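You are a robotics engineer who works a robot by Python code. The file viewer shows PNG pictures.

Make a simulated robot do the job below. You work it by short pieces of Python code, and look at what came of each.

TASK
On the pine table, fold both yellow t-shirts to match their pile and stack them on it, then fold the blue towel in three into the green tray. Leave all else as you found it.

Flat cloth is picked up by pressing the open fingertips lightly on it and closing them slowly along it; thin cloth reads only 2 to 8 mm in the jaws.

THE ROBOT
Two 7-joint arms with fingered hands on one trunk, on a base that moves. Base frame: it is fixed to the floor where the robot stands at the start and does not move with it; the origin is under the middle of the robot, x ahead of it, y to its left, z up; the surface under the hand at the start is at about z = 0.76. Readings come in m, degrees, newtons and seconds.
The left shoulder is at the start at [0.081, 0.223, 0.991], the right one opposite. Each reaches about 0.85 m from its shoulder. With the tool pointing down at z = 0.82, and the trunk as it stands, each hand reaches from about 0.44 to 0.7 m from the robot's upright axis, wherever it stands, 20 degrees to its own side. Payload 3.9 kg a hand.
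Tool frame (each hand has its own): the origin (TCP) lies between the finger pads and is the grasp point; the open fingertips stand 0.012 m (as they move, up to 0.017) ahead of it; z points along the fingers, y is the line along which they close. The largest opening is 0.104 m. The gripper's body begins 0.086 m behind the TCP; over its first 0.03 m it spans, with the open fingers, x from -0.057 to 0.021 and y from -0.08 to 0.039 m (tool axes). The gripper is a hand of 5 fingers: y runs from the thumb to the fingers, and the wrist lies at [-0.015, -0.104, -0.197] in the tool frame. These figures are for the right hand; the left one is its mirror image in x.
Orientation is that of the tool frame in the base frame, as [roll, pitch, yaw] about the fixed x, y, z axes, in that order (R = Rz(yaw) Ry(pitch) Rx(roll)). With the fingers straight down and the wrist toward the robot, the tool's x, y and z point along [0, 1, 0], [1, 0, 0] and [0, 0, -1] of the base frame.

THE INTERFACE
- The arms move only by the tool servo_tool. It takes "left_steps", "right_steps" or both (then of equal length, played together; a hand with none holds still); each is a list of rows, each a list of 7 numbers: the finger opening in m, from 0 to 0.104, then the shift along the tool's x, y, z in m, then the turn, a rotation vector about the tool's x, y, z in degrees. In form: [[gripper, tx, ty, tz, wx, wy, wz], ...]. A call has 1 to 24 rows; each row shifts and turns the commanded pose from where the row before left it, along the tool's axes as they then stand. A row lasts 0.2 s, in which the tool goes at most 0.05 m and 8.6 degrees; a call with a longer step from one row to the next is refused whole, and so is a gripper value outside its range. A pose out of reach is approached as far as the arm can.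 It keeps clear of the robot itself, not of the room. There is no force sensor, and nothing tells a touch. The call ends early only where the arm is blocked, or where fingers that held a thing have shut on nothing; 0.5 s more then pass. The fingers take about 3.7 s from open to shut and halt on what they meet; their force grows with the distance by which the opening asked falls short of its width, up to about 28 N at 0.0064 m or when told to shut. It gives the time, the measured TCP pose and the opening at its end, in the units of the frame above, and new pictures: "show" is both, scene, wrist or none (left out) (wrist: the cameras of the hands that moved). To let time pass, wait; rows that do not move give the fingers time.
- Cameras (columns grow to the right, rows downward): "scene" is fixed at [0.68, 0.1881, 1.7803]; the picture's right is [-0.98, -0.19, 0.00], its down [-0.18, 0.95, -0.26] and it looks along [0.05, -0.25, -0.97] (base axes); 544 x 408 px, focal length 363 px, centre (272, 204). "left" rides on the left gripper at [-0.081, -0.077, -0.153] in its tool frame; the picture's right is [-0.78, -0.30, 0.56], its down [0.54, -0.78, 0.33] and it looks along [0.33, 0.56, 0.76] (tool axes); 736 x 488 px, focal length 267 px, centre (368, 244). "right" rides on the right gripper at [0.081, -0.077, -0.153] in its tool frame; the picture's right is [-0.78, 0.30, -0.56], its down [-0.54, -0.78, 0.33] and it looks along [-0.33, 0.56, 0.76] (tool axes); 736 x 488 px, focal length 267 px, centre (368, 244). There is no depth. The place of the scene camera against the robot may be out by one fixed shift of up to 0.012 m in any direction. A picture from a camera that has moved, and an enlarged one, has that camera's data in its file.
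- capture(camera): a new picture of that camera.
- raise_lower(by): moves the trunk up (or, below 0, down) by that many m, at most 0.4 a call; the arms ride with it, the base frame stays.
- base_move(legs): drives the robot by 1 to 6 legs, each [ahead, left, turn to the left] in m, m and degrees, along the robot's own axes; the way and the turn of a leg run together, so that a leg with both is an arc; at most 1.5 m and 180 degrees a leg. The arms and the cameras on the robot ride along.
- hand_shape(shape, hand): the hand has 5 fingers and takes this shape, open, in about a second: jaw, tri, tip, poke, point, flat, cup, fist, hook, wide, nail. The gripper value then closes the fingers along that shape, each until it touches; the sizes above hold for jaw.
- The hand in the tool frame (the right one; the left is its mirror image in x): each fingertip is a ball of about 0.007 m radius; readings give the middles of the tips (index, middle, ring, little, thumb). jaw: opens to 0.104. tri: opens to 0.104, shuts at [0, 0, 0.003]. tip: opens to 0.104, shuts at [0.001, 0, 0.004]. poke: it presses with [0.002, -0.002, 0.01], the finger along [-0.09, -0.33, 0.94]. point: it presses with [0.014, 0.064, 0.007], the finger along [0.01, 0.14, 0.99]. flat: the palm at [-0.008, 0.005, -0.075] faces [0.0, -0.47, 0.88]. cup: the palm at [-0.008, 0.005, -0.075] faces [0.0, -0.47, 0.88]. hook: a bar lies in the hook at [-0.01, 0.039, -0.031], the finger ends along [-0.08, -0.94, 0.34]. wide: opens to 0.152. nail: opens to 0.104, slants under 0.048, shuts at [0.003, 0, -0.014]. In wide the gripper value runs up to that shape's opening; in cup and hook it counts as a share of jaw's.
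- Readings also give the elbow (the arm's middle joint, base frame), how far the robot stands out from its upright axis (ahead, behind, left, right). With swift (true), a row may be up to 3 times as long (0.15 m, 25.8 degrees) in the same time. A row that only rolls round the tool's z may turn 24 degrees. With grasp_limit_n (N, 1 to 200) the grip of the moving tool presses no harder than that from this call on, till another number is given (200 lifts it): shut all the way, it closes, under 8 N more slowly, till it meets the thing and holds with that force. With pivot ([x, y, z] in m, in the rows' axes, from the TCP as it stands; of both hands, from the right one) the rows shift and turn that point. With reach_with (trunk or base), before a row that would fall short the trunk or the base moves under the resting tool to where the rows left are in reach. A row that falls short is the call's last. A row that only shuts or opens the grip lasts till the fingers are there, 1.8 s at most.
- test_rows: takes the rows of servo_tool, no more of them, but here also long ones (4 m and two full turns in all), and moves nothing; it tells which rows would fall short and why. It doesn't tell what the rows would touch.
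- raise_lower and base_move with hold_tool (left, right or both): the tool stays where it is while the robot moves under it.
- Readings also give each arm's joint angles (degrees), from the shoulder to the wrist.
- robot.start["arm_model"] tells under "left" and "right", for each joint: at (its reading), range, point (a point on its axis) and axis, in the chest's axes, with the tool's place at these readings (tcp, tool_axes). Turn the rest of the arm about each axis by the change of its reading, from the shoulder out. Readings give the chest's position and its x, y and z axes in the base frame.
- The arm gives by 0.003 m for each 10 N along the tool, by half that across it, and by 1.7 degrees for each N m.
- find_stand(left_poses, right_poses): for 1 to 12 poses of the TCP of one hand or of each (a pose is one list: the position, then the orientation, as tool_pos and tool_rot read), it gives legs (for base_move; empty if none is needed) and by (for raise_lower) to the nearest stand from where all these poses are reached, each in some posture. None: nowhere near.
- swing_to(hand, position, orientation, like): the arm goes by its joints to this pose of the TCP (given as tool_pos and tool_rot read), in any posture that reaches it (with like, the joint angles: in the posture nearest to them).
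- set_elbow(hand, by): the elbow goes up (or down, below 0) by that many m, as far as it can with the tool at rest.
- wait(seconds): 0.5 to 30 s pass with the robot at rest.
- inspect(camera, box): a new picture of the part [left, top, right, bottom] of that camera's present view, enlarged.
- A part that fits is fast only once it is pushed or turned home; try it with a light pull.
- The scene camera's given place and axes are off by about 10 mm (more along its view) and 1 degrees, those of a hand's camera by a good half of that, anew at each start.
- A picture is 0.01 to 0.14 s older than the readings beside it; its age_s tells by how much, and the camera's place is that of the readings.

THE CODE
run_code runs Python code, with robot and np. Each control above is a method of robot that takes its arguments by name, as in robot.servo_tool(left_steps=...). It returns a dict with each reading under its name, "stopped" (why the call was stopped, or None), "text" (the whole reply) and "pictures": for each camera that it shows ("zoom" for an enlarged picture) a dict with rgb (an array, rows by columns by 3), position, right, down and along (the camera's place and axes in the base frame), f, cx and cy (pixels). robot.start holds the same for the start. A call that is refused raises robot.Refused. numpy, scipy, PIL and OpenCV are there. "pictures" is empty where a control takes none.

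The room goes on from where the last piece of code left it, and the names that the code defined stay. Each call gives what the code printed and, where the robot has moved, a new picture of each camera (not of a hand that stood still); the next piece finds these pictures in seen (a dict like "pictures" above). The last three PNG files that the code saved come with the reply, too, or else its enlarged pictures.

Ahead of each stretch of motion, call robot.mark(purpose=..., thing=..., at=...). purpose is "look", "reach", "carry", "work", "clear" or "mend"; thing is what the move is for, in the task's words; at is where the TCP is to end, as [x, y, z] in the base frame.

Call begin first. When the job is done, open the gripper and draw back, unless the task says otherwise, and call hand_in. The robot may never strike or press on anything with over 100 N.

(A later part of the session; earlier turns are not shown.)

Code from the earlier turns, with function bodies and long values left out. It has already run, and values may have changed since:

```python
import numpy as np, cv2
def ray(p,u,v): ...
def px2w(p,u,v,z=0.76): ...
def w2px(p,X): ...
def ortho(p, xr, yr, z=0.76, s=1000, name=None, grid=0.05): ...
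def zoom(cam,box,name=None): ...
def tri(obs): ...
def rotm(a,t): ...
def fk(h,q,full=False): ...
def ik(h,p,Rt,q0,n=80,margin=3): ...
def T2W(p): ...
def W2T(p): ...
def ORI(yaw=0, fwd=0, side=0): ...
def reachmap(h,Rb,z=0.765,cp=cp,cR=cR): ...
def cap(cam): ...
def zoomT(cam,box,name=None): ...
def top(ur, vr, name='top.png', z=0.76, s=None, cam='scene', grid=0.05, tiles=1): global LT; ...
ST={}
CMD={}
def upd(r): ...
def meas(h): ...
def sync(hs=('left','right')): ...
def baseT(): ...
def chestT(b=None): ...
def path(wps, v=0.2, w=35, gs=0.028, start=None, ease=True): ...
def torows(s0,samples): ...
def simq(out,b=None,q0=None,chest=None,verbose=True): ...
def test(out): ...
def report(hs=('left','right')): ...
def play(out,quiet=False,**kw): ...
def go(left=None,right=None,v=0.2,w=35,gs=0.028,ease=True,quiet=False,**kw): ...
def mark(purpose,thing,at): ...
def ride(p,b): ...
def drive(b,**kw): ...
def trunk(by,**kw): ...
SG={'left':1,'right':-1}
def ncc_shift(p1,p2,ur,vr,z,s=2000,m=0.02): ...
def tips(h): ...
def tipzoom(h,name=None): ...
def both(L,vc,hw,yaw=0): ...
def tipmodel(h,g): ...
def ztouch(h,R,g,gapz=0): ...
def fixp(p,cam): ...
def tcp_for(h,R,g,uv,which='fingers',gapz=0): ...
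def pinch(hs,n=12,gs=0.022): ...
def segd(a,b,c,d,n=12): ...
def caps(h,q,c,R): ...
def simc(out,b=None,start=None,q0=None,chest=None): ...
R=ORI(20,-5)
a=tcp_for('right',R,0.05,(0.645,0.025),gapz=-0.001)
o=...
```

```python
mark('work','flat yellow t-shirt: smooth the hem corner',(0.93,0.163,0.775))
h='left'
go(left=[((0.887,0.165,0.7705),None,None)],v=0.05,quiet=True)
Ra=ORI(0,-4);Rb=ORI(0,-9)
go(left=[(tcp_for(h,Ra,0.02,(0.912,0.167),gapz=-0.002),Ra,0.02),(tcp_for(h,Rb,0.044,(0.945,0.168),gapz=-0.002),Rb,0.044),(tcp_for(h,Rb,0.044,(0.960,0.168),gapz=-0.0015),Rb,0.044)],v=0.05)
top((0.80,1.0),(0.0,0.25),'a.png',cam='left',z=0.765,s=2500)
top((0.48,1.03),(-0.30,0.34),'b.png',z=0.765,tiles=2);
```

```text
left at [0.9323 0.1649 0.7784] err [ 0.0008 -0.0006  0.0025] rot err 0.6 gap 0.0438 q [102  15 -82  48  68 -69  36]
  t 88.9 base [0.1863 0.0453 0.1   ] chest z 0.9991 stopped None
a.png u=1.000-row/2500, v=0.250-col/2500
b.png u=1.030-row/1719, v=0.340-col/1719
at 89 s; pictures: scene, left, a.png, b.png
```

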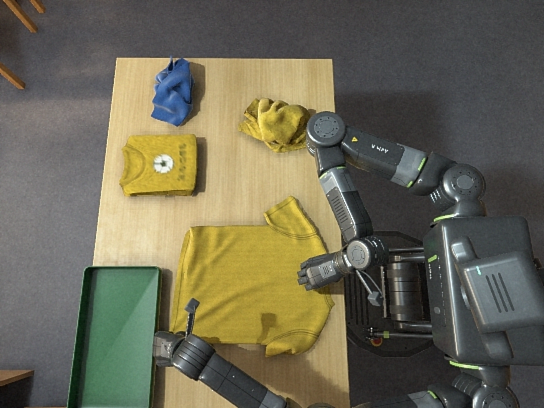

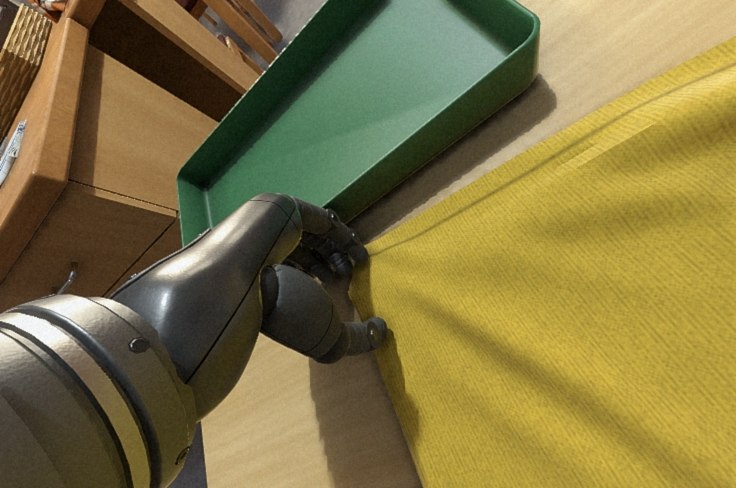

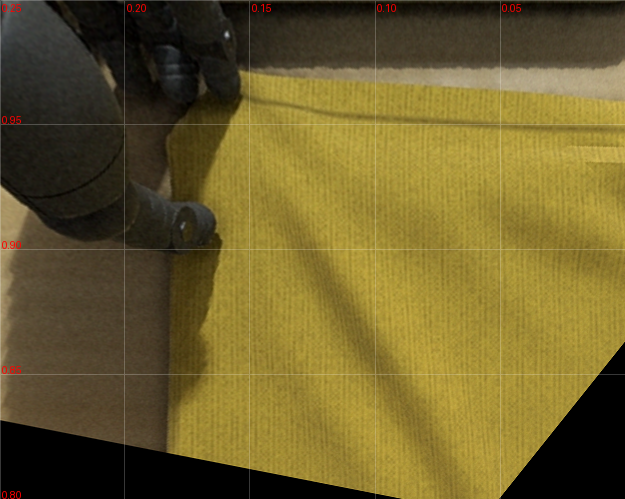

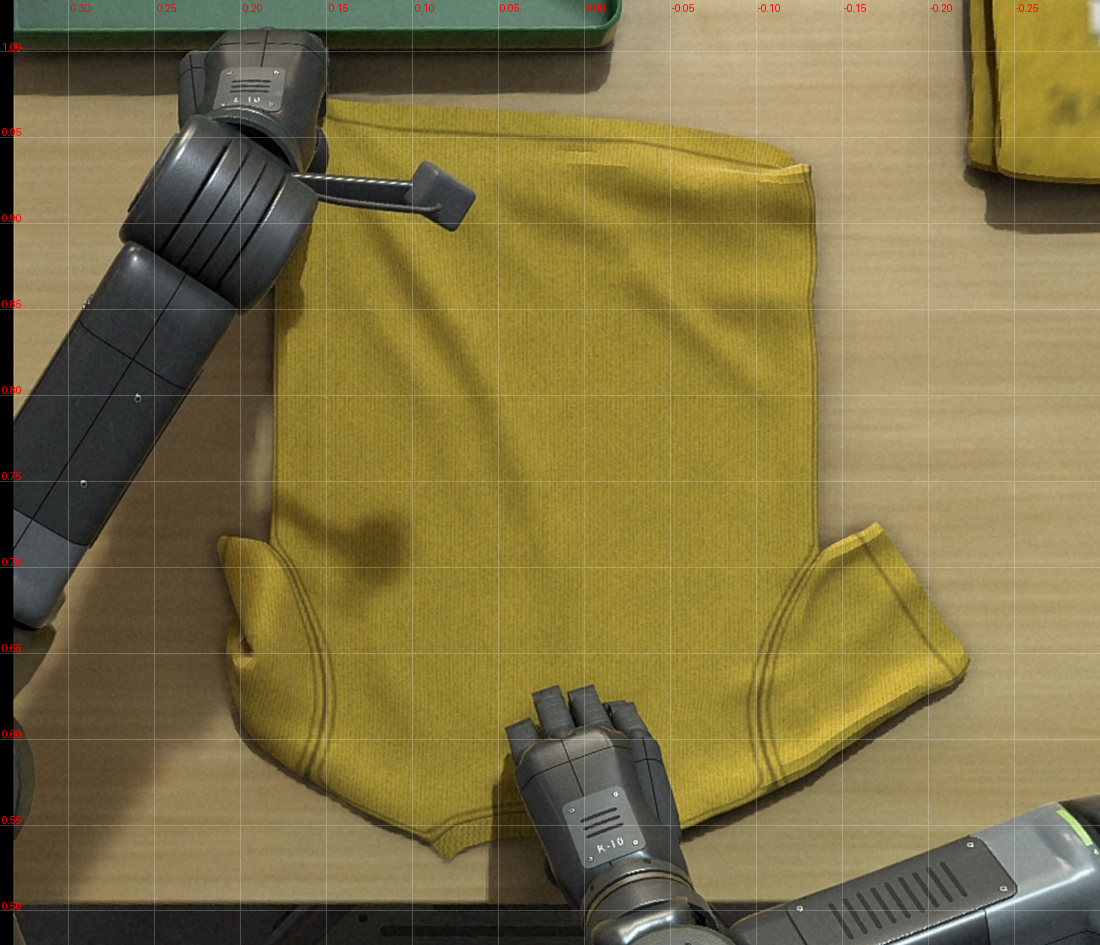

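```python
mark('reach','flat yellow t-shirt: left sleeve and hem corner',(0.645,0.18,0.773))
R=ORI(35); Rl=ORI(0); pl=tcp_for('left',Rl,0.044,(0.958,0.166),gapz=-0.002); p0,R0l,_=CMD['left']
a=tcp_for('right',R,0.05,(0.645,0.179),'mid',gapz=-0.001)
o=path({'right':[(CMD['right'][0]+[0.005,0.005,0.025],None,None),((0.625,0.13,0.82),ORI(30),None),(a+[0,0,0.025],R,None),(a,R,None)],
 'left':[(p0,R0l,None),(pl,Rl,None),(None,None,None),(None,None,None)]},v=[0.1,0.18,0.15,0.05]); simc(o); play(o)
tipzoom('right','a.png')
pinch(SG)
tipzoom('left');tipzoom('right');
```

```text
n 11 clear (np.float64(0.063), 'fore', 'palm', 7) low (np.float64(0.869), 'left', 'wrist', 5)
   left bad [] min [100.  14. -85.  46.  58. -69.  35.] max [102.  20. -83.  62.  68. -64.  47.]
   right bad [] min [  99.    6.  -88.  106. -129.   77. -114.] max [ 103.   30.  -82.  139. -121.   93.  -93.]
  right at [0.6446 0.1806 0.7748] err [-0.0004  0.0016  0.003 ] rot err 0.7 gap 0.0498 q [  99    6  -88  107 -130   77 -112]
  left at [0.9292 0.1631 0.7736] err [ 0.0007 -0.0004  0.0028] rot err 0.2 gap 0.0432 q [101  21 -86  63  59 -64  48]
  t 91.7 base [0.1863 0.0453 0.1   ] chest z 0.9997 stopped None
  left at [0.929  0.1625 0.7727] err [ 0.0005 -0.001   0.0019] rot err 0.4 gap 0.0093 q [101  21 -86  63  59 -64  48]
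  right at [0.6458 0.1803 0.7748] err [0.0008 0.0013 0.003 ] rot err 0.7 gap 0.0136 q [  99    6  -88  106 -130   77 -112]
  t 96.0 base [0.1863 0.0453 0.1   ] chest z 0.9996 stopped None
[[-0.0067, 0.009, 0.0032], [0.0113, 0.0104, 0.004], [-0.0003, -0.0062, 0.0002]]
[[0.0045, 0.0122, 0.0029], [-0.0121, 0.0154, 0.0028], [0.001, -0.0044, 0.0002]]
at 96 s; pictures: scene, right, left, a.png, left_z.png, right_z.png
```

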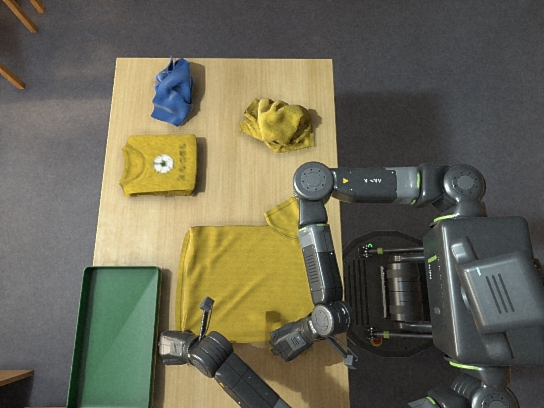

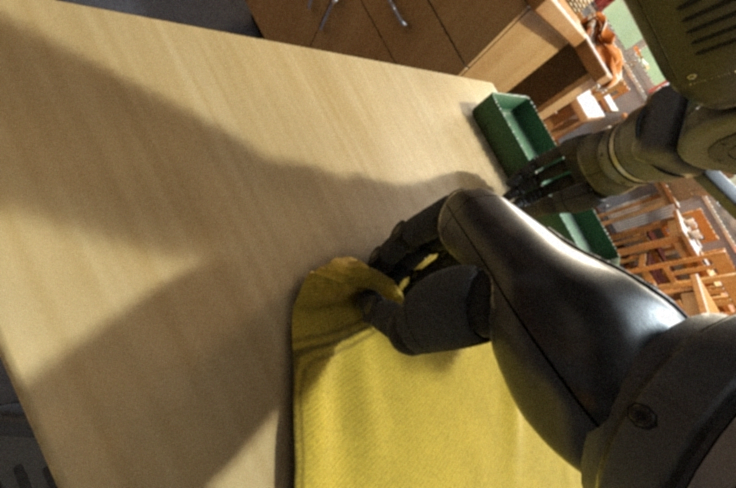

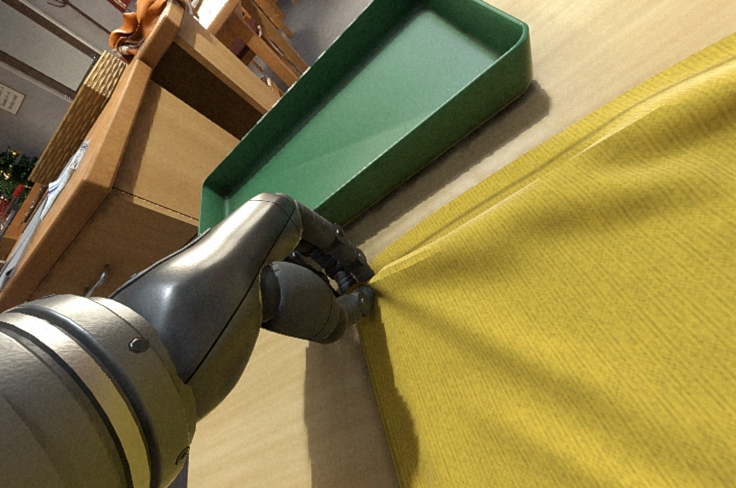

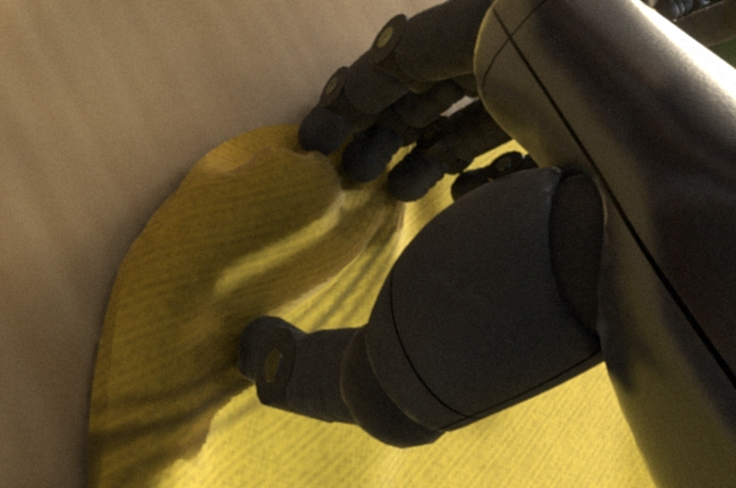

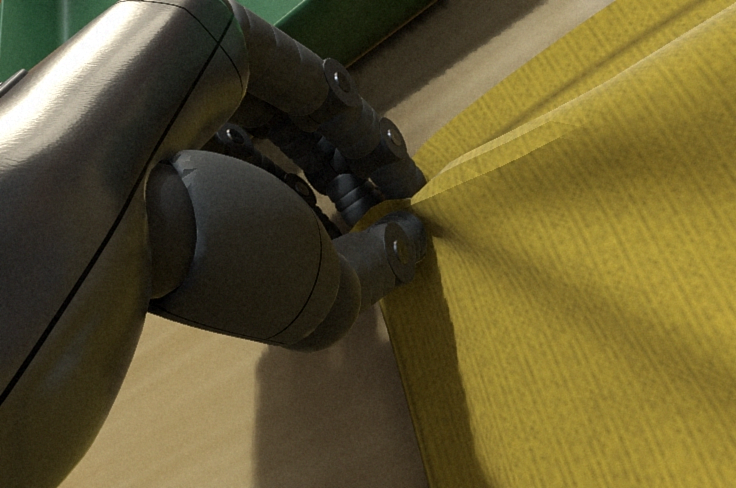

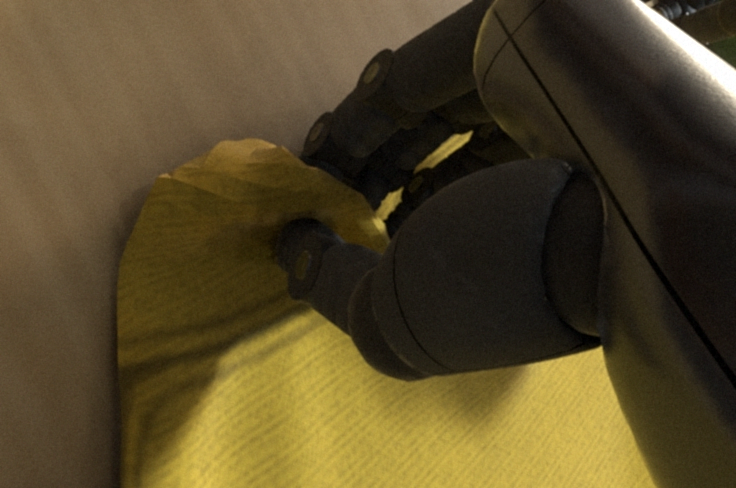

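```python
mark('work','flat yellow t-shirt: fold the left side in',(0.93,0.07,0.79))
wp={'left':[((0.929,0.155,0.805),ORI(0,0,5),None),((0.93,0.118,0.83),ORI(0,0,14),None),((0.932,0.082,0.818),ORI(0,0,22),None),((0.933,0.066,0.795),ORI(0,0,25),None)],
'right':[((0.645,0.168,0.81),ORI(33,0,4),None),((0.64,0.12,0.84),ORI(28,0,10),None),((0.635,0.075,0.828),ORI(22,0,16),None),((0.632,0.055,0.80),ORI(20,0,18),None)]}
o=path(wp,v=0.1); simc(o); r=test(o)
if 'every row' in r['text']: play(o)
top((0.48,1.03),(-0.30,0.34),'b.png',z=0.77,tiles=2);
```

```text
n 10 clear (np.float64(0.06), 'upper', 'cam', 9) low (np.float64(0.877), 'left', 'cam', 9)
   left bad [] min [102. -12. -96.  28.  53. -76.  39.] max [108.  20. -87.  62.  59. -65.  47.]
   right bad [] min [  91.    7.  -87.  107. -135.   73. -112.] max [ 101.   36.  -79.  131. -126.   79.  -97.]
every row is in reach
left fingertips at the last pose, as now bent (base frame): [[0.915, 0.236, 0.789], [0.913, 0.251, 0.797], [0.906, 0.264, 0.806], [0.907, 0.273, 0.824], [0.899, 0.237, 0.794]]
right fingertips at the last pose, as now bent (base frame): [[0.619, 0.182, 0.799], [0.63, 0.17, 0.795], [0.635, 0.154, 0.792], [0.645, 0.139, 0.8], [0.606, 0.17, 0.799]]
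  left at [0.9334 0.0645 0.7956] err [ 0.0004 -0.0015  0.0006] rot err 0.3 gap 0.0034 q [105 -12 -93  30  51 -76  39]
  right at [0.6314 0.054  0.8006] err [-0.0006 -0.001   0.0006] rot err 0.4 gap 0.0104 q [  92   36  -80  132 -136   73  -96]
  t 98.6 base [0.1863 0.0453 0.1   ] chest z 0.9995 stopped None
b.png u=1.030-row/1719, v=0.340-col/1719
at 99 s; pictures: scene, right, left, b.png
```

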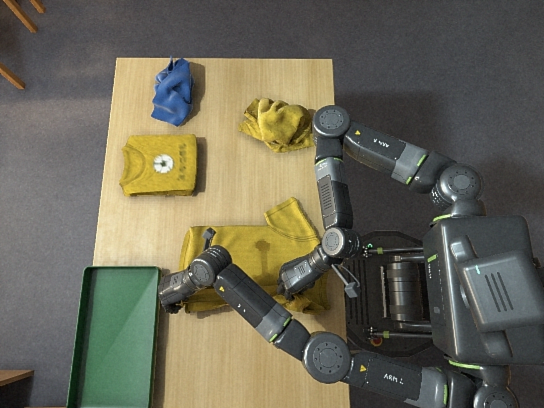

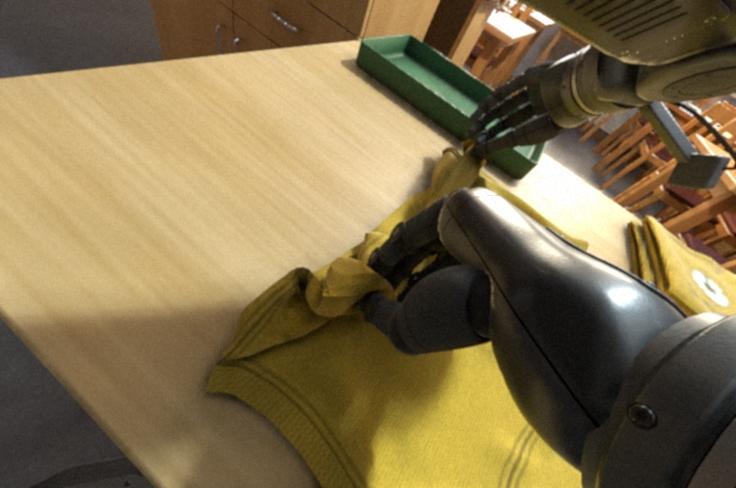

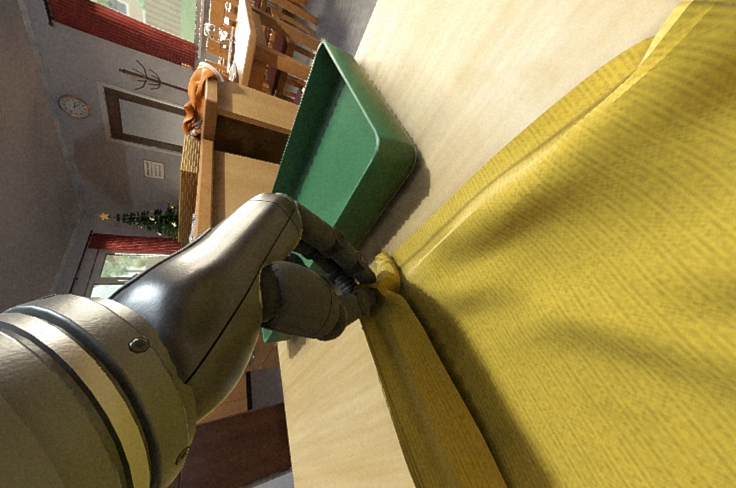

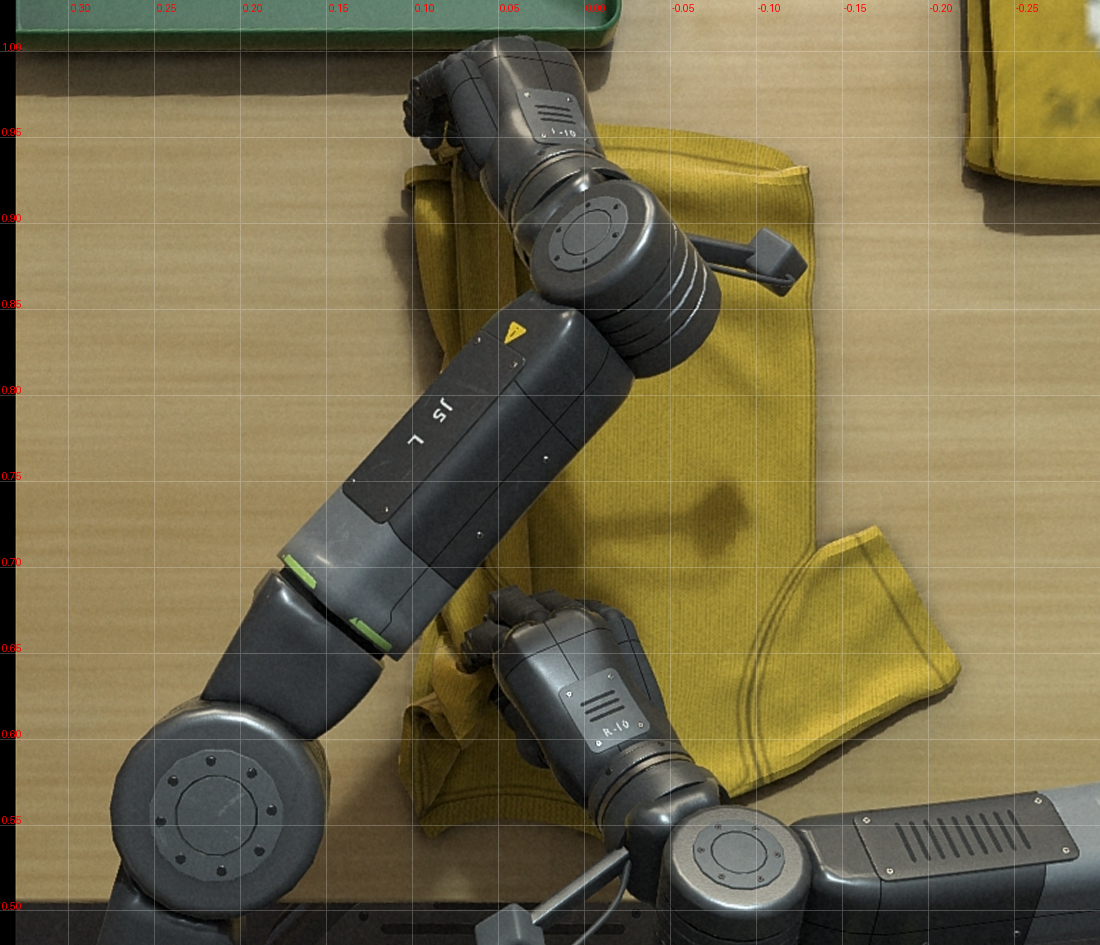

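```python
wp={'left':[((0.933,0.080,0.808),ORI(0,0,25),None)],'right':[((0.632,0.062,0.81),ORI(20,0,20),None)]}
go(**wp,v=0.06,quiet=True)
go(left=[(None,None,0.028)],right=[(None,None,0.035)],ease=False,quiet=True)
zoom('left',[280,200,560,488],'a.png')
mark('clear','flat yellow t-shirt',(0.90,0.02,0.86))
wp={'left':[((0.925,0.06,0.793),ORI(0,0,15),None),((0.92,0.015,0.788),ORI(0,0,3),None),((0.90,0.02,0.84),ORI(0,0,0),None),((0.86,0.17,0.88),ORI(0,0,0),0.044)],
'right':[((0.635,0.04,0.80),ORI(20,0,10),None),((0.64,-0.01,0.797),ORI(18,0,0),None),((0.65,-0.05,0.84),ORI(15,0,0),None),((0.68,-0.20,0.88),ORI(0,0,0),0.044)]}
o=path(wp,v=[0.1,0.1,0.15,0.2]); simc(o); play(o)
top((0.48,1.03),(-0.30,0.34),'b.png',z=0.77,tiles=2);
```

```text
n 12 clear (np.float64(0.08), 'fore', 'palm', 0) low (np.float64(0.887), 'right', 'wrist', 0)
   left bad [] min [102.  -6. -92.  38.  51. -81.  42.] max [108.  30. -79.  83.  62. -70.  57.]
   right bad [] min [  93.   34.  -83.  127. -134.   75. -119.] max [ 107.   65.  -74.  131. -111.   88.  -97.]
  left at [0.8608 0.1701 0.879 ] err [ 0.0008  0.0001 -0.001 ] rot err 0.2 gap 0.0434 q [110  30 -82  83  64 -79  54]
  right at [ 0.6805 -0.2     0.8789] err [ 0.0005 -0.     -0.0011] rot err 0.2 gap 0.0442 q [ 106   65  -73  127 -111   86 -120]
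  t 106.3 base [0.1863 0.0453 0.1   ] chest z 0.9995 stopped None
b.png u=1.030-row/1719, v=0.340-col/1719
at 106 s; pictures: scene, right, left, a.png, b.png
```

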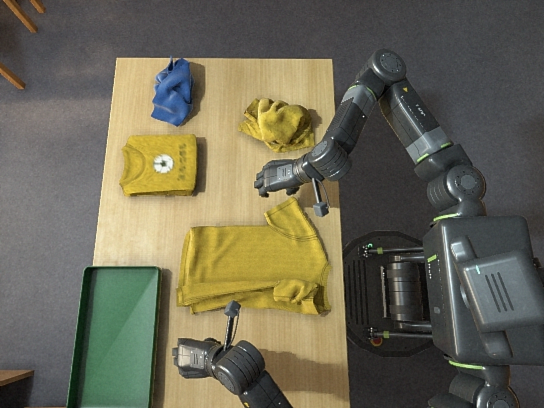

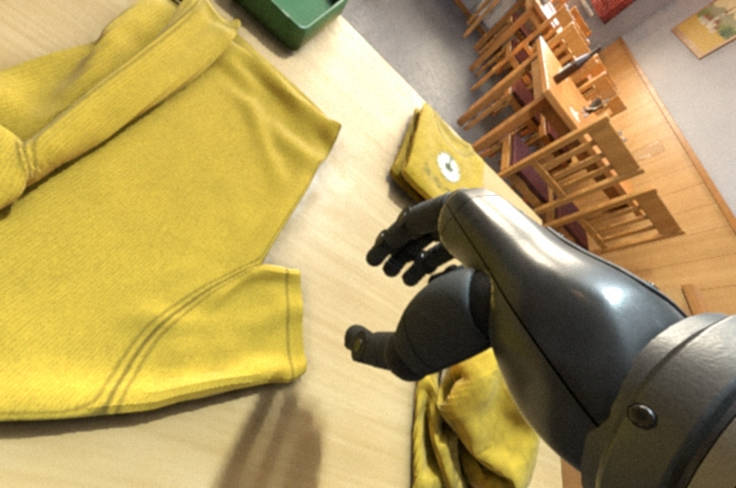

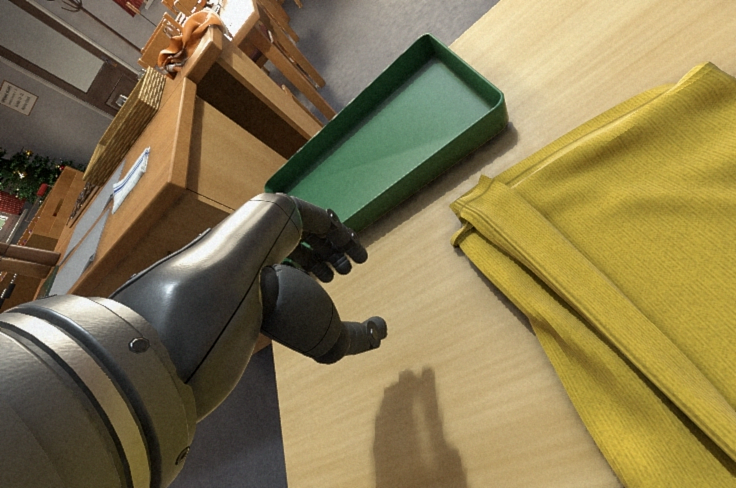

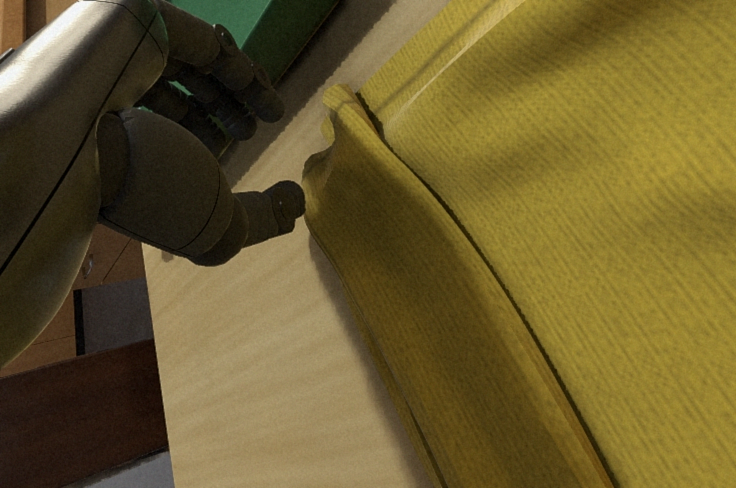

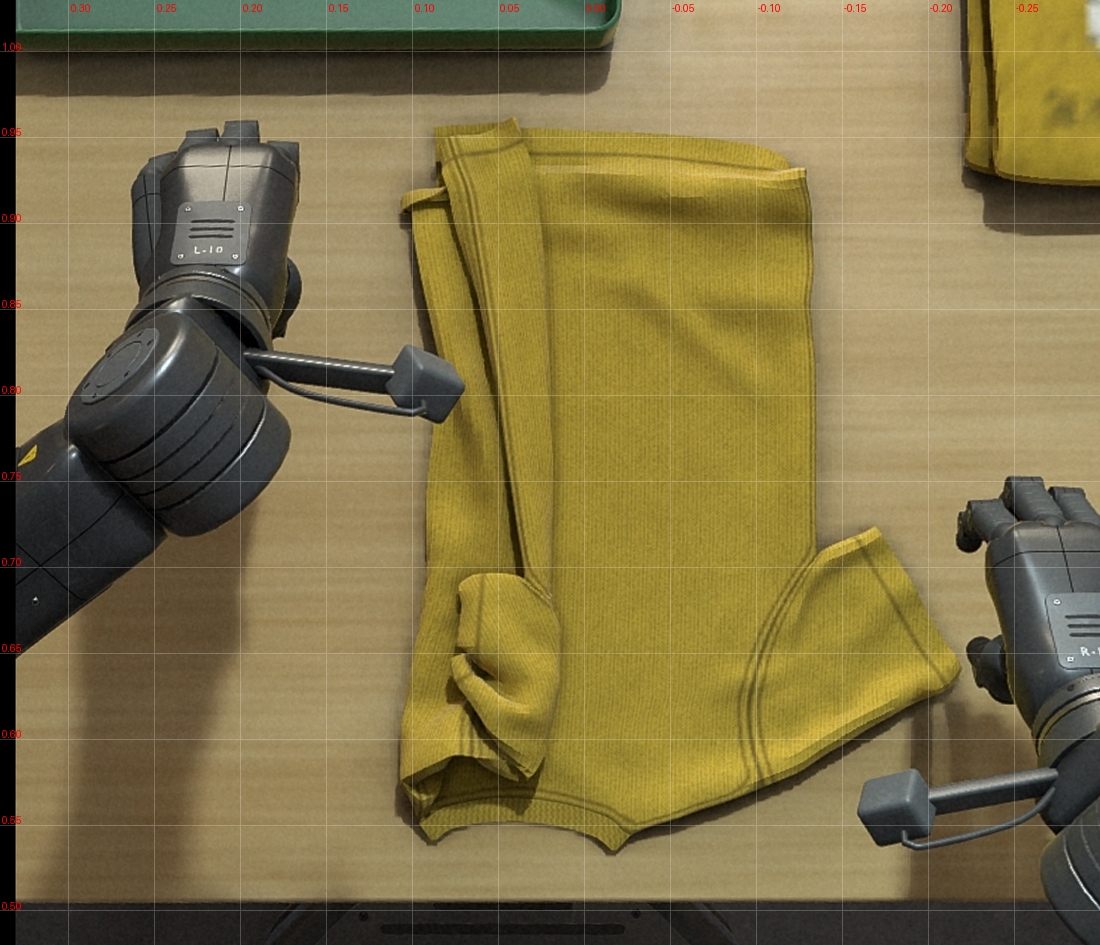

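```python
top((0.85,1.0),(-0.17,0.14),'a.png',z=0.77,s=3400)
b=(0.19,-0.01,0)
st={h:(ride(CMD[h][0],b),CMD[h][1],CMD[h][2]) for h in SG}
Rl=ORI(-25); Rr=ORI(0,-9)
al=tcp_for('left',Rl,0.046,(0.672,-0.172),'mid',gapz=-0.002); ar=tcp_for('right',Rr,0.044,(0.938,-0.095),gapz=-0.0015)
wp={'left':[((0.74,0.08,0.87),ORI(-10),None),((0.68,-0.08,0.84),ORI(-20),None),(al+[0,0,0.025],Rl,0.046),(al,Rl,None)],
'right':[((0.83,-0.20,0.86),ORI(0,-3),None),((0.90,-0.12,0.83),Rr,None),(ar+[0,0,0.025],Rr,None),(ar,Rr,None)]}
o=path(wp,v=[0.2,0.2,0.15,0.05],start=st); q=simc(o,b,start=st)
```

```text
a.png u=1.000-row/3400, v=0.140-col/3400
n 16 clear (np.float64(0.004), 'cam', 'upper', 12) low (np.float64(0.869), 'left', 'wrist', 15)
   left bad [] min [102.  -0. -91.  88.  51. -86.  56.] max [110.  38. -81. 115.  64. -79.  76.]
   right bad [] min [ 100.   13.  -81.   55. -117.   73. -138.] max [ 106.   61.  -74.  122. -112.   86. -121.]
at 106 s; pictures: a.png
```

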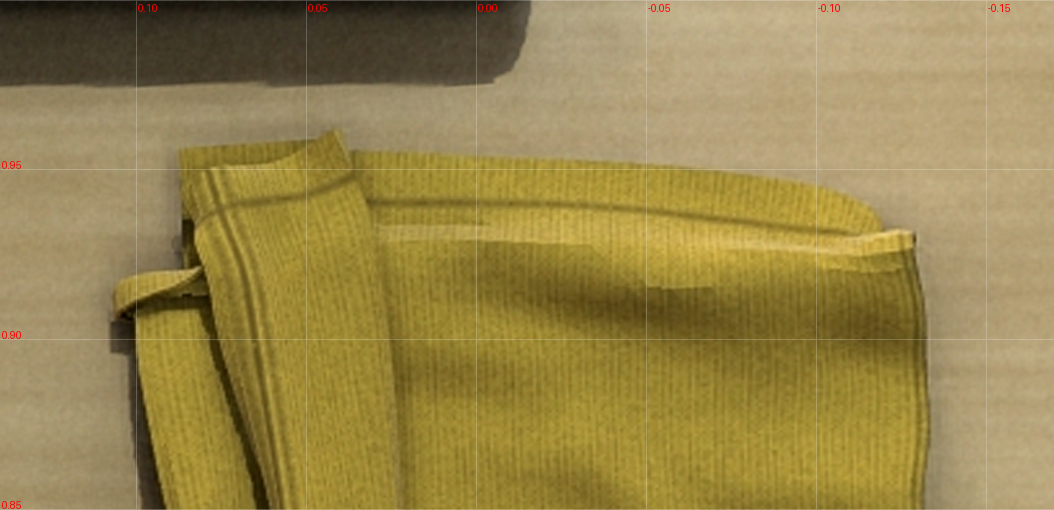

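```python
for b,yw in (((0.19,-0.04,0),-35),((0.20,-0.07,0),-35),((0.2,-0.04,0),-45)):
    st={h:(ride(CMD[h][0],b),CMD[h][1],CMD[h][2]) for h in SG}
    Rl=ORI(yw); Rr=ORI(0,-9)
    al=tcp_for('left',Rl,0.046,(0.672,-0.172),'mid',gapz=-0.002); ar=tcp_for('right',Rr,0.044,(0.937,-0.088),gapz=-0.0015)
    wp={'left':[((0.74,0.04,0.87),ORI(-12),None),((0.68,-0.10,0.84),ORI(yw+8),None),(al+[0,0,0.025],Rl,0.046),(al,Rl,None)],
    'right':[((0.82,-0.20,0.86),ORI(0,-3),None),((0.89,-0.12,0.83),Rr,None),(ar+[0,0,0.025],Rr,None),(ar,Rr,None)]}
    o=path(wp,v=[0.2,0.2,0.15,0.05],start=st); print(b,yw); q=simc(o,b,start=st)
    st2={h:o[h][-1] for h in o}
    wp={'left':[(al+[0,0.03,0.07],None,None),(al+[0,0.12,0.11],None,None),(al+[0,0.22,0.03],ORI(-20),None)],'right':[((0.84,-0.19,0.78),ORI(0),None),((0.86,-0.12,0.78),None,None),((0.9,0.02,0.79),None,None)]}
    simc(path(wp,start=st2),b,start=st2,q0=q)
```

```text
(0.19, -0.04, 0) -35
n 15 clear (np.float64(0.024), 'cam', 'upper', 11) low (np.float64(0.869), 'left', 'wrist', 14)
   left bad [] min [100.   7. -90.  88.  53. -83.  55.] max [110.  37. -81. 115.  65. -73.  68.]
   right bad [] min [ 101.    8.  -82.   51. -117.   73. -136.] max [ 106.   61.  -74.  123. -112.   86. -120.]
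n 12 clear (np.float64(0.014), 'palm', 'wrist', 3) low (np.float64(0.878), 'right', 'wrist', 4)
   left bad [] min [101.   8. -89. 103.  54. -80.  55.] max [110.  44. -78. 128.  70. -74.  66.]
   right bad [] min [  98.   -3.  -84.   51. -128.   72. -131.] max [ 101.   36.  -82.   92. -119.   75. -118.]
(0.2, -0.07, 0) -35
n 15 clear (np.float64(0.037), 'cam', 'upper', 11) low (np.float64(0.869), 'left', 'wrist', 14)
   left bad [] min [100.  13. -90.  88.  52. -82.  55.] max [110.  42. -80. 120.  66. -74.  68.]
   right bad [] min [ 101.    5.  -82.   51. -118.   74. -133.] max [ 106.   61.  -74.  123. -112.   87. -119.]
n 12 clear (np.float64(0.014), 'palm', 'wrist', 3) low (np.float64(0.878), 'right', 'wrist', 4)
   left bad [] min [100.  13. -89. 109.  54. -79.  54.] max [110.  51. -78. 131.  71. -75.  66.]
   right bad [] min [  99.   -8.  -85.   48. -129.   72. -128.] max [ 102.   33.  -83.   93. -119.   76. -115.]
(0.2, -0.04, 0) -45
n 15 clear (np.float64(0.036), 'wrist', 'fore', 11) low (np.float64(0.869), 'left', 'wrist', 14)
   left bad [] min [100.  10. -89.  89.  56. -83.  54.] max [110.  38. -81. 116.  65. -68.  64.]
   right bad [] min [ 101.   10.  -82.   56. -118.   74. -133.] max [ 106.   61.  -74.  123. -112.   86. -120.]
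n 12 clear (np.float64(0.012), 'palm', 'wrist', 3) low (np.float64(0.878), 'right', 'wrist', 4)
   left bad [] min [101.  10. -88. 104.  56. -79.  44.] max [109.  45. -78. 130.  74. -69.  67.]
   right bad [] min [  98.   -2.  -84.   55. -129.   73. -129.] max [ 101.   37.  -82.   94. -119.   76. -116.]
at 106 s; pictures: none, as the robot has not moved
```

```python
Rl=ORI(-38); Rr=ORI(0,-9)
al=tcp_for('left',Rl,0.046,(0.668,-0.170),'mid',gapz=-0.002); ar=tcp_for('right',Rr,0.044,(0.936,-0.086),gapz=-0.0015)
mark('reach','flat yellow t-shirt: right sleeve and hem',al)
drive((0.20,-0.06,0))
wp={'left':[((0.74,0.02,0.87),ORI(-14),None),((0.68,-0.11,0.84),ORI(-30),None),(al+[0,0,0.025],Rl,0.046),(al,Rl,None)],
    'right':[((0.82,-0.22,0.865),ORI(0,-3),None),((0.89,-0.12,0.83),Rr,None),(ar+[0,0,0.025],Rr,None),(ar,Rr,None)]}
o=path(wp,v=[0.2,0.2,0.15,0.05]); simc(o); play(o)
mark('work','flat yellow t-shirt: smooth the hem',ar+[0.03,-0.005,0])
go(right=[(ar+[0.03,-0.006,0],None,None)],v=0.05)
tipzoom('left')
top((0.80,1.0),(-0.2,0.12),'a.png',cam='right',z=0.765,s=2500);
```

```text
base [ 0.2046 -0.057  -0.2   ] None
n 14 clear (np.float64(0.04), 'cam', 'upper', 10) low (np.float64(0.869), 'left', 'wrist', 13)
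   left bad [] min [100.  12. -89.  88.  53. -82.  55.] max [109.  38. -80. 117.  65. -72.  66.]
   right bad [] min [ 101.    6.  -82.   53. -118.   74. -133.] max [ 106.   61.  -74.  123. -112.   86. -120.]
  left at [ 0.6684 -0.1705  0.773 ] err [ 0.0004 -0.0005  0.0022] rot err 0.3 gap 0.0461 q [100  12 -89 108  53 -73  64]
  right at [ 0.908  -0.0825  0.7766] err [0.0005 0.001  0.0007] rot err 0.1 gap 0.0442 q [ 101    6  -82   54 -118   75 -132]
  t 111.4 base [ 0.2046 -0.057  -0.2   ] chest z 0.9992 stopped None
  right at [ 0.9375 -0.0885  0.7766] err [-0.      0.001   0.0007] rot err 0.1 gap 0.0438 q [ 102    1  -81   39 -116   71 -140]
  t 113.0 base [ 0.2046 -0.057  -0.2   ] chest z 0.9991 stopped None
a.png u=1.000-row/2500, v=0.120-col/2500
at 113 s; pictures: scene, right, left, left_z.png, a.png
```

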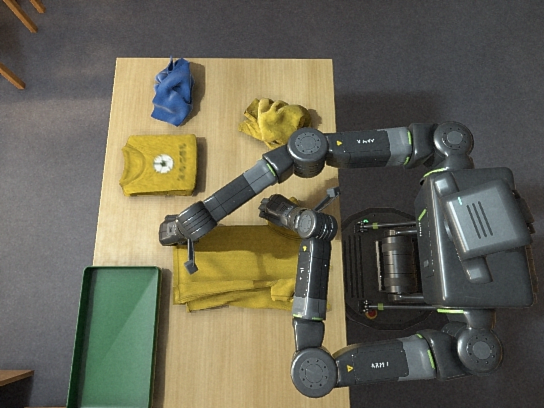

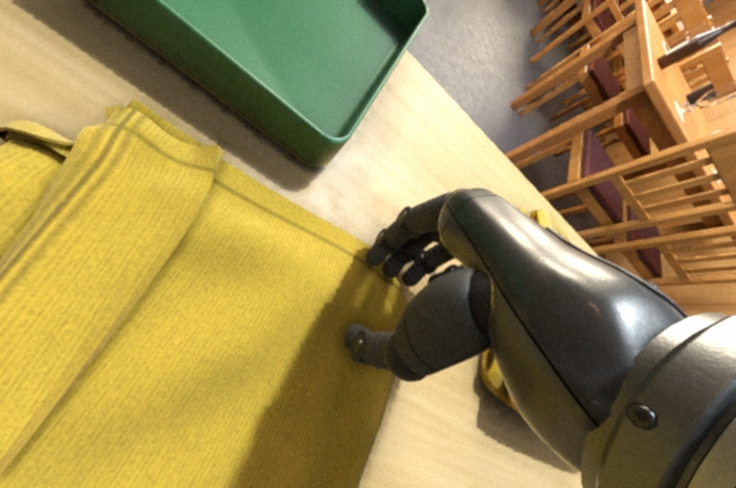

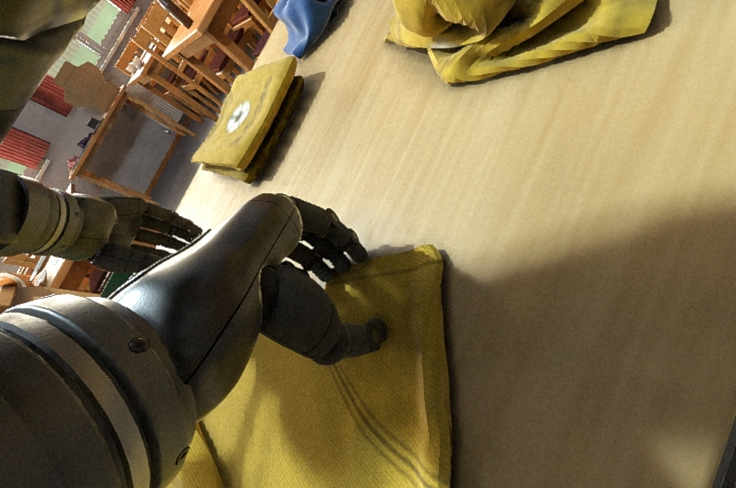

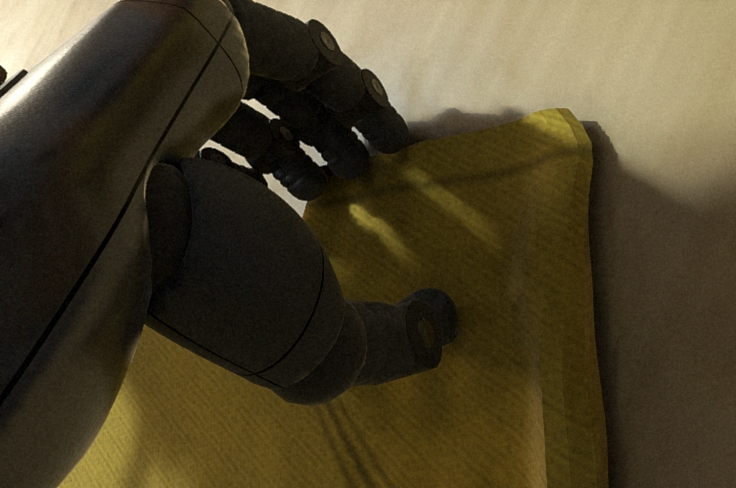

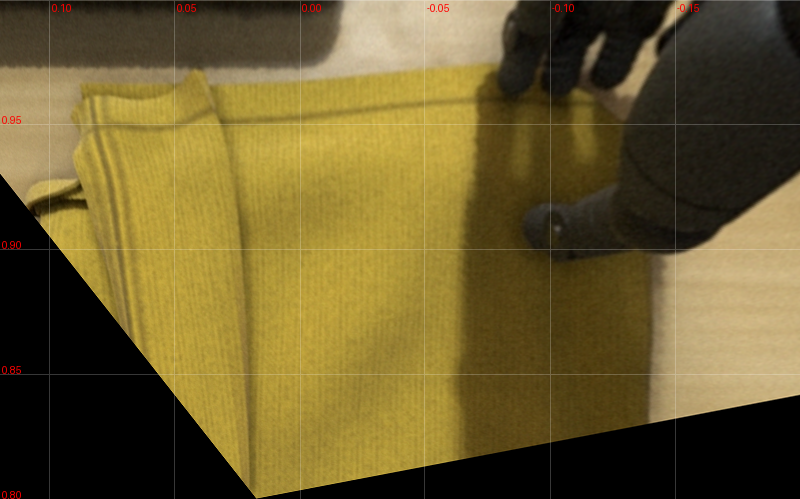

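```python
al2=al+[-0.006,0.006,0]
Rs=ORI(0,-15); asw=tcp_for('right',Rs,0.03,(0.885,-0.165),gapz=0.002)
mark('reach','flat yellow t-shirt: right sleeve and side edge',asw)
wp={'left':[(al+[0,0,0.009],None,None),(al2+[0,0,0.009],None,None),(al2,None,None)],'right':[(CMD['right'][0]+[-0.005,-0.003,0.02],None,None),(asw+[0.005,0.01,0.025],Rs,0.03),(asw,Rs,None)]}
o=path(wp,v=[0.08,0.15,0.08]); simc(o); play(o,quiet=True)
pinch(['left'])
mark('work','flat yellow t-shirt: fold the right side in',(0.655,-0.08,0.865))
o=path({'left':[(al2+[-0.002,0.012,0.04],None,None),((0.652,-0.12,0.852),ORI(-35),None),((0.648,-0.075,0.868),ORI(-32),None)]},v=0.12); simc(o); play(o)
zoom('right',[130,150,530,488],'a.png');
```

```text
n 7 clear (np.float64(0.024), 'cam', 'upper', 0) low (np.float64(0.869), 'left', 'wrist', 6)
   left bad [] min [100.  12. -89. 108.  53. -74.  63.] max [101.  13. -88. 110.  54. -73.  64.]
   right bad [] min [ 100.    1.  -81.   39. -116.   72. -141.] max [ 103.   21.  -79.   69. -112.   83. -133.]
  left at [ 0.6628 -0.1639  0.773 ] err [0.0008 0.0001 0.0022] rot err 0.4 gap 0.0107 q [100  13 -89 111  52 -74  64]
  t 118.5 base [ 0.2046 -0.057  -0.2   ] chest z 0.9991 stopped None
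[[-0.0057, 0.0117, 0.0031], [0.0097, 0.0119, 0.0028], [-0.0011, -0.0043, 0.0012]]
n 7 clear (np.float64(0.075), 'palm', 'fore', 2) low (np.float64(0.881), 'left', 'wrist', 0)
   left bad [] min [101.  13. -88. 111.  54. -83.  63.] max [109.  27. -79. 123.  67. -74.  65.]
   right bad [] min [ 100.   21.  -81.   69. -113.   81. -132.] max [ 100.   21.  -81.   69. -113.   81. -132.]
  left at [ 0.6481 -0.0756  0.8675] err [ 0.0001 -0.0006 -0.0005] rot err 0.2 gap 0.0078 q [110  26 -80 123  67 -83  66]
  t 121.1 base [ 0.2046 -0.057  -0.2   ] chest z 0.9984 stopped None
at 121 s; pictures: scene, right, left, a.png
```

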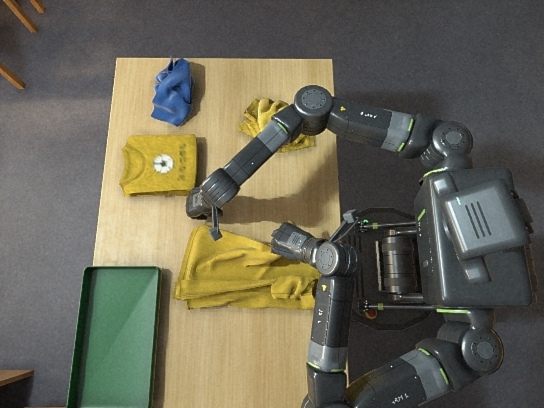

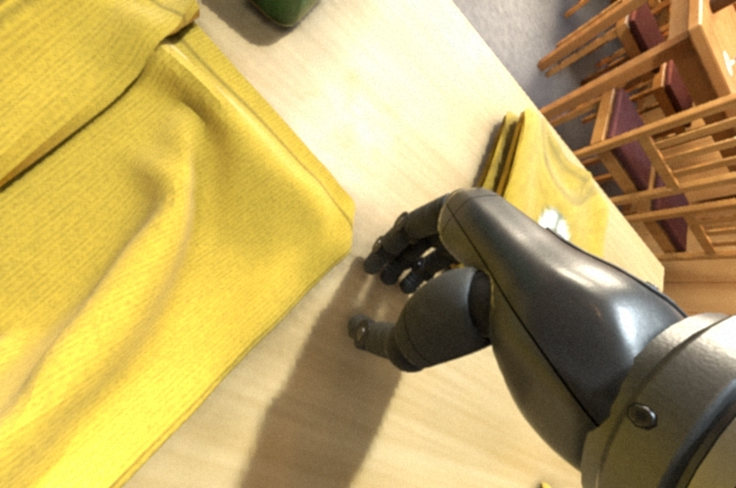

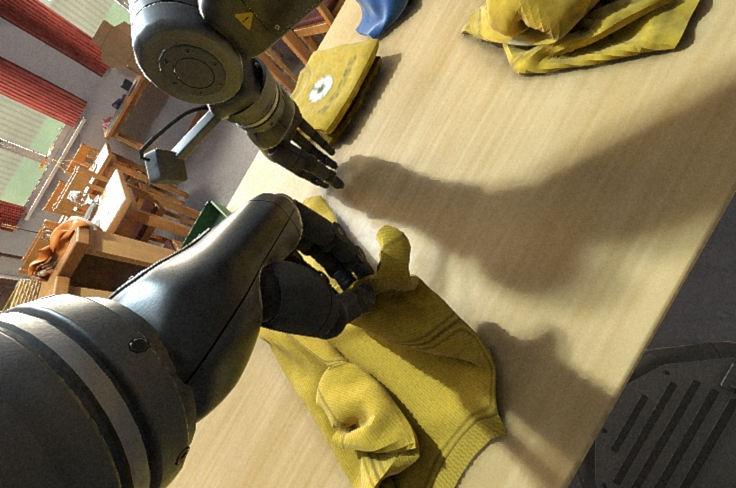

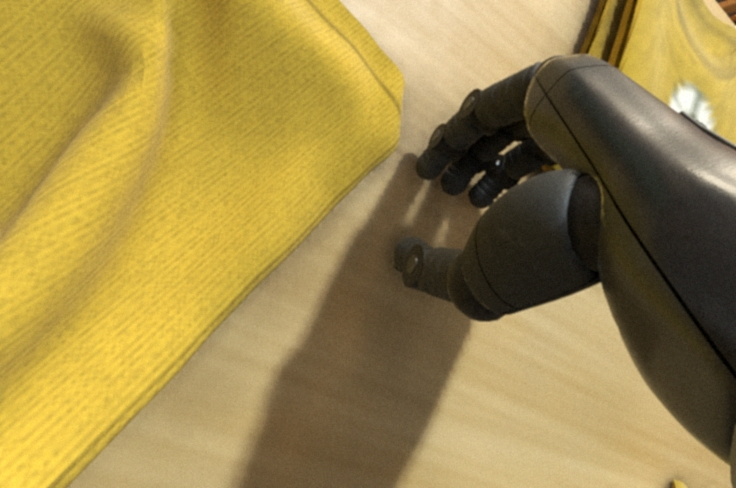

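```python
top((0.48,1.03),(-0.30,0.24),'b.png',z=0.77,tiles=2)
zoom('left',[250,150,500,400],'a.png');zoom('right',[0,150,400,488],'c.png');
```

```text
b.png u=1.030-row/1818, v=0.240-col/1818
at 121 s; pictures: b.png, a.png, c.png
```

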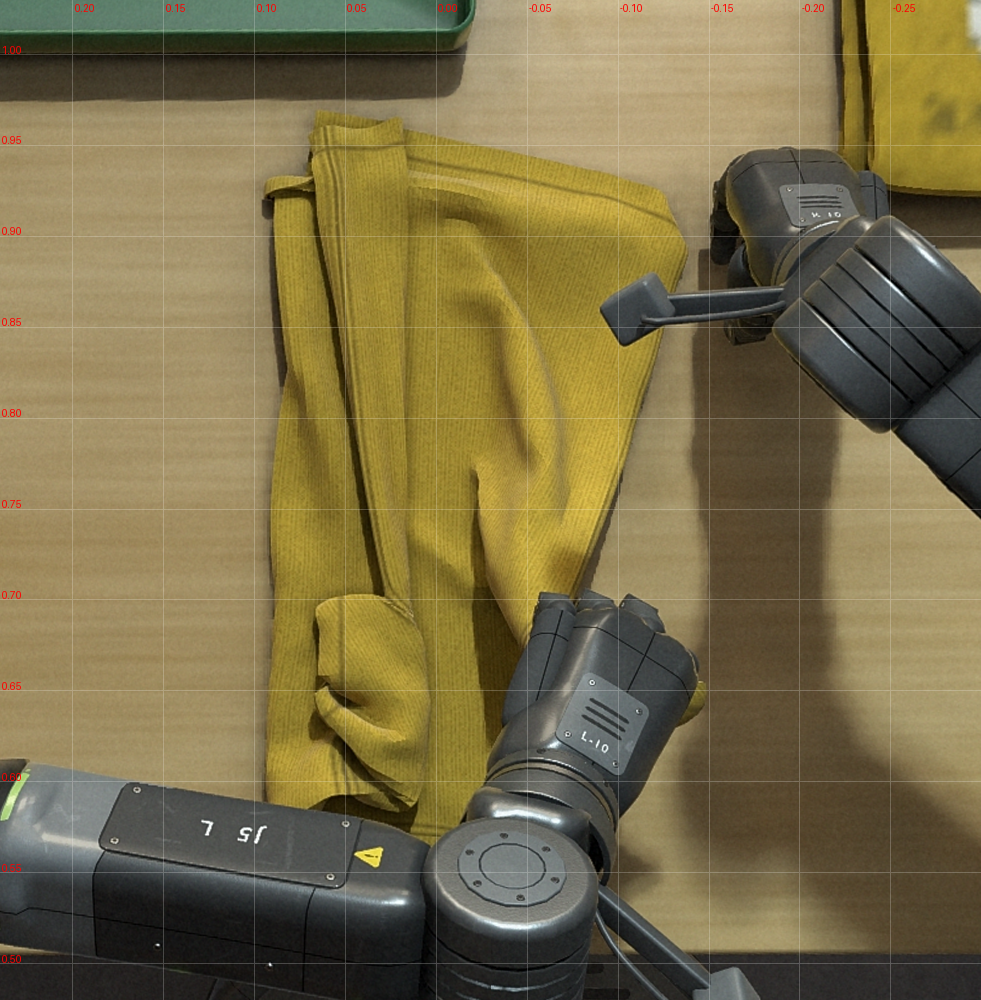

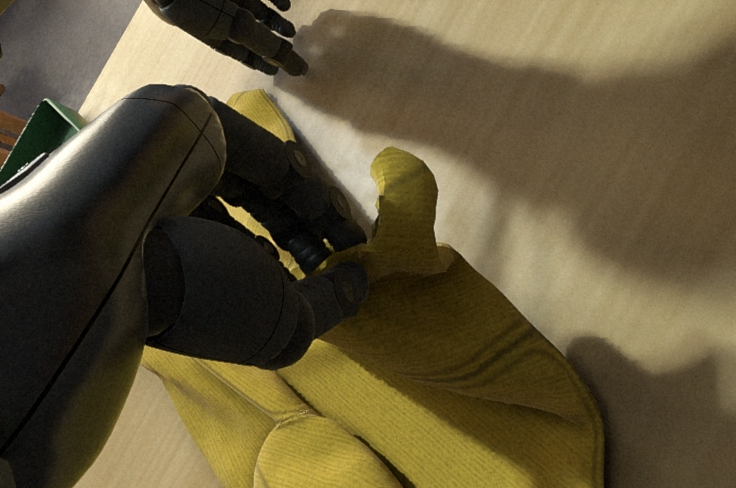

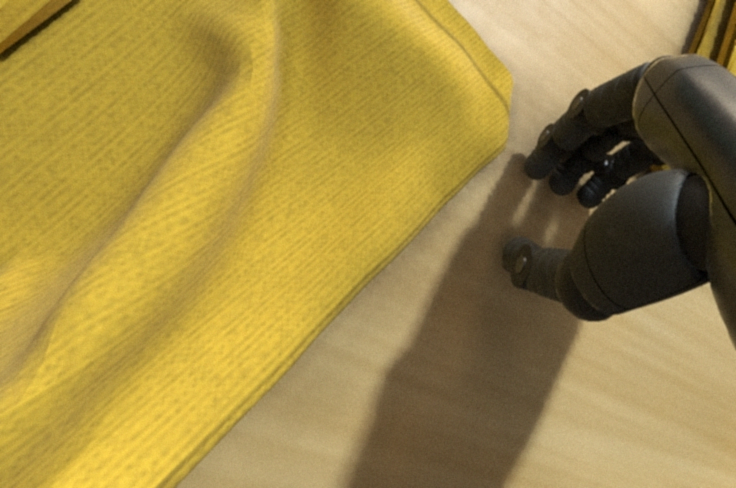

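```python
mark('mend','flat yellow t-shirt: lay the sleeve back out',(0.668,-0.17,0.775))
wp={'left':[((0.655,-0.125,0.845),ORI(-35),None),((0.668,-0.165,0.80),ORI(-38),None),((0.672,-0.178,0.774),None,None)],
    'right':[(CMD['right'][0]+[0.005,0.01,0.03],ORI(5,-12),None),((0.885,-0.125,0.825),ORI(15,-5),None),((0.885,-0.115,0.825),ORI(25,0),0.05)]}
o=path(wp,v=0.12); simc(o); play(o,quiet=True)
go(left=[(None,None,0.035)],ease=False,quiet=True)
o=path({'left':[((0.665,-0.172,0.80),None,None),((0.615,-0.12,0.825),ORI(-55),0.052)]},v=0.12); simc(o); play(o)
top((0.48,1.03),(-0.30,0.24),'b.png',z=0.77,tiles=2)
top((0.50,0.76),(-0.26,0.02),'a.png',cam='left',z=0.766,s=2500)
top((0.78,1.0),(-0.2,0.06),'c.png',cam='right',z=0.766,s=2500);
```

```text
n 10 clear (np.float64(0.079), 'wrist', 'fore', 7) low (np.float64(0.872), 'left', 'wrist', 9)
   left bad [] min [101.  10. -89. 106.  54. -82.  62.] max [109.  25. -80. 121.  66. -72.  65.]
   right bad [] min [ 101.   20.  -80.   70. -113.   67. -152.] max [ 103.   23.  -78.   75. -112.   81. -133.]
n 6 clear (np.float64(0.075), 'palm', 'fore', 1) low (np.float64(0.884), 'left', 'wrist', 0)
   left bad [] min [101.  11. -88. 107.  55. -75.  47.] max [104.  24. -83. 122.  67. -70.  63.]
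   right bad [] min [ 101.   23.  -78.   75. -113.   66. -152.] max [ 101.   23.  -78.   75. -113.   66. -152.]
  left at [ 0.615  -0.1202  0.8246] err [-0.     -0.0002 -0.0004] rot err 0.5 gap 0.0506 q [104  24 -83 123  66 -70  48]
  t 127.7 base [ 0.2046 -0.057  -0.2   ] chest z 0.9999 stopped None
b.png u=1.030-row/1818, v=0.240-col/1818
a.png u=0.760-row/2500, v=0.020-col/2500
c.png u=1.000-row/2500, v=0.060-col/2500
at 128 s; pictures: scene, right, left, b.png, a.png, c.png
```

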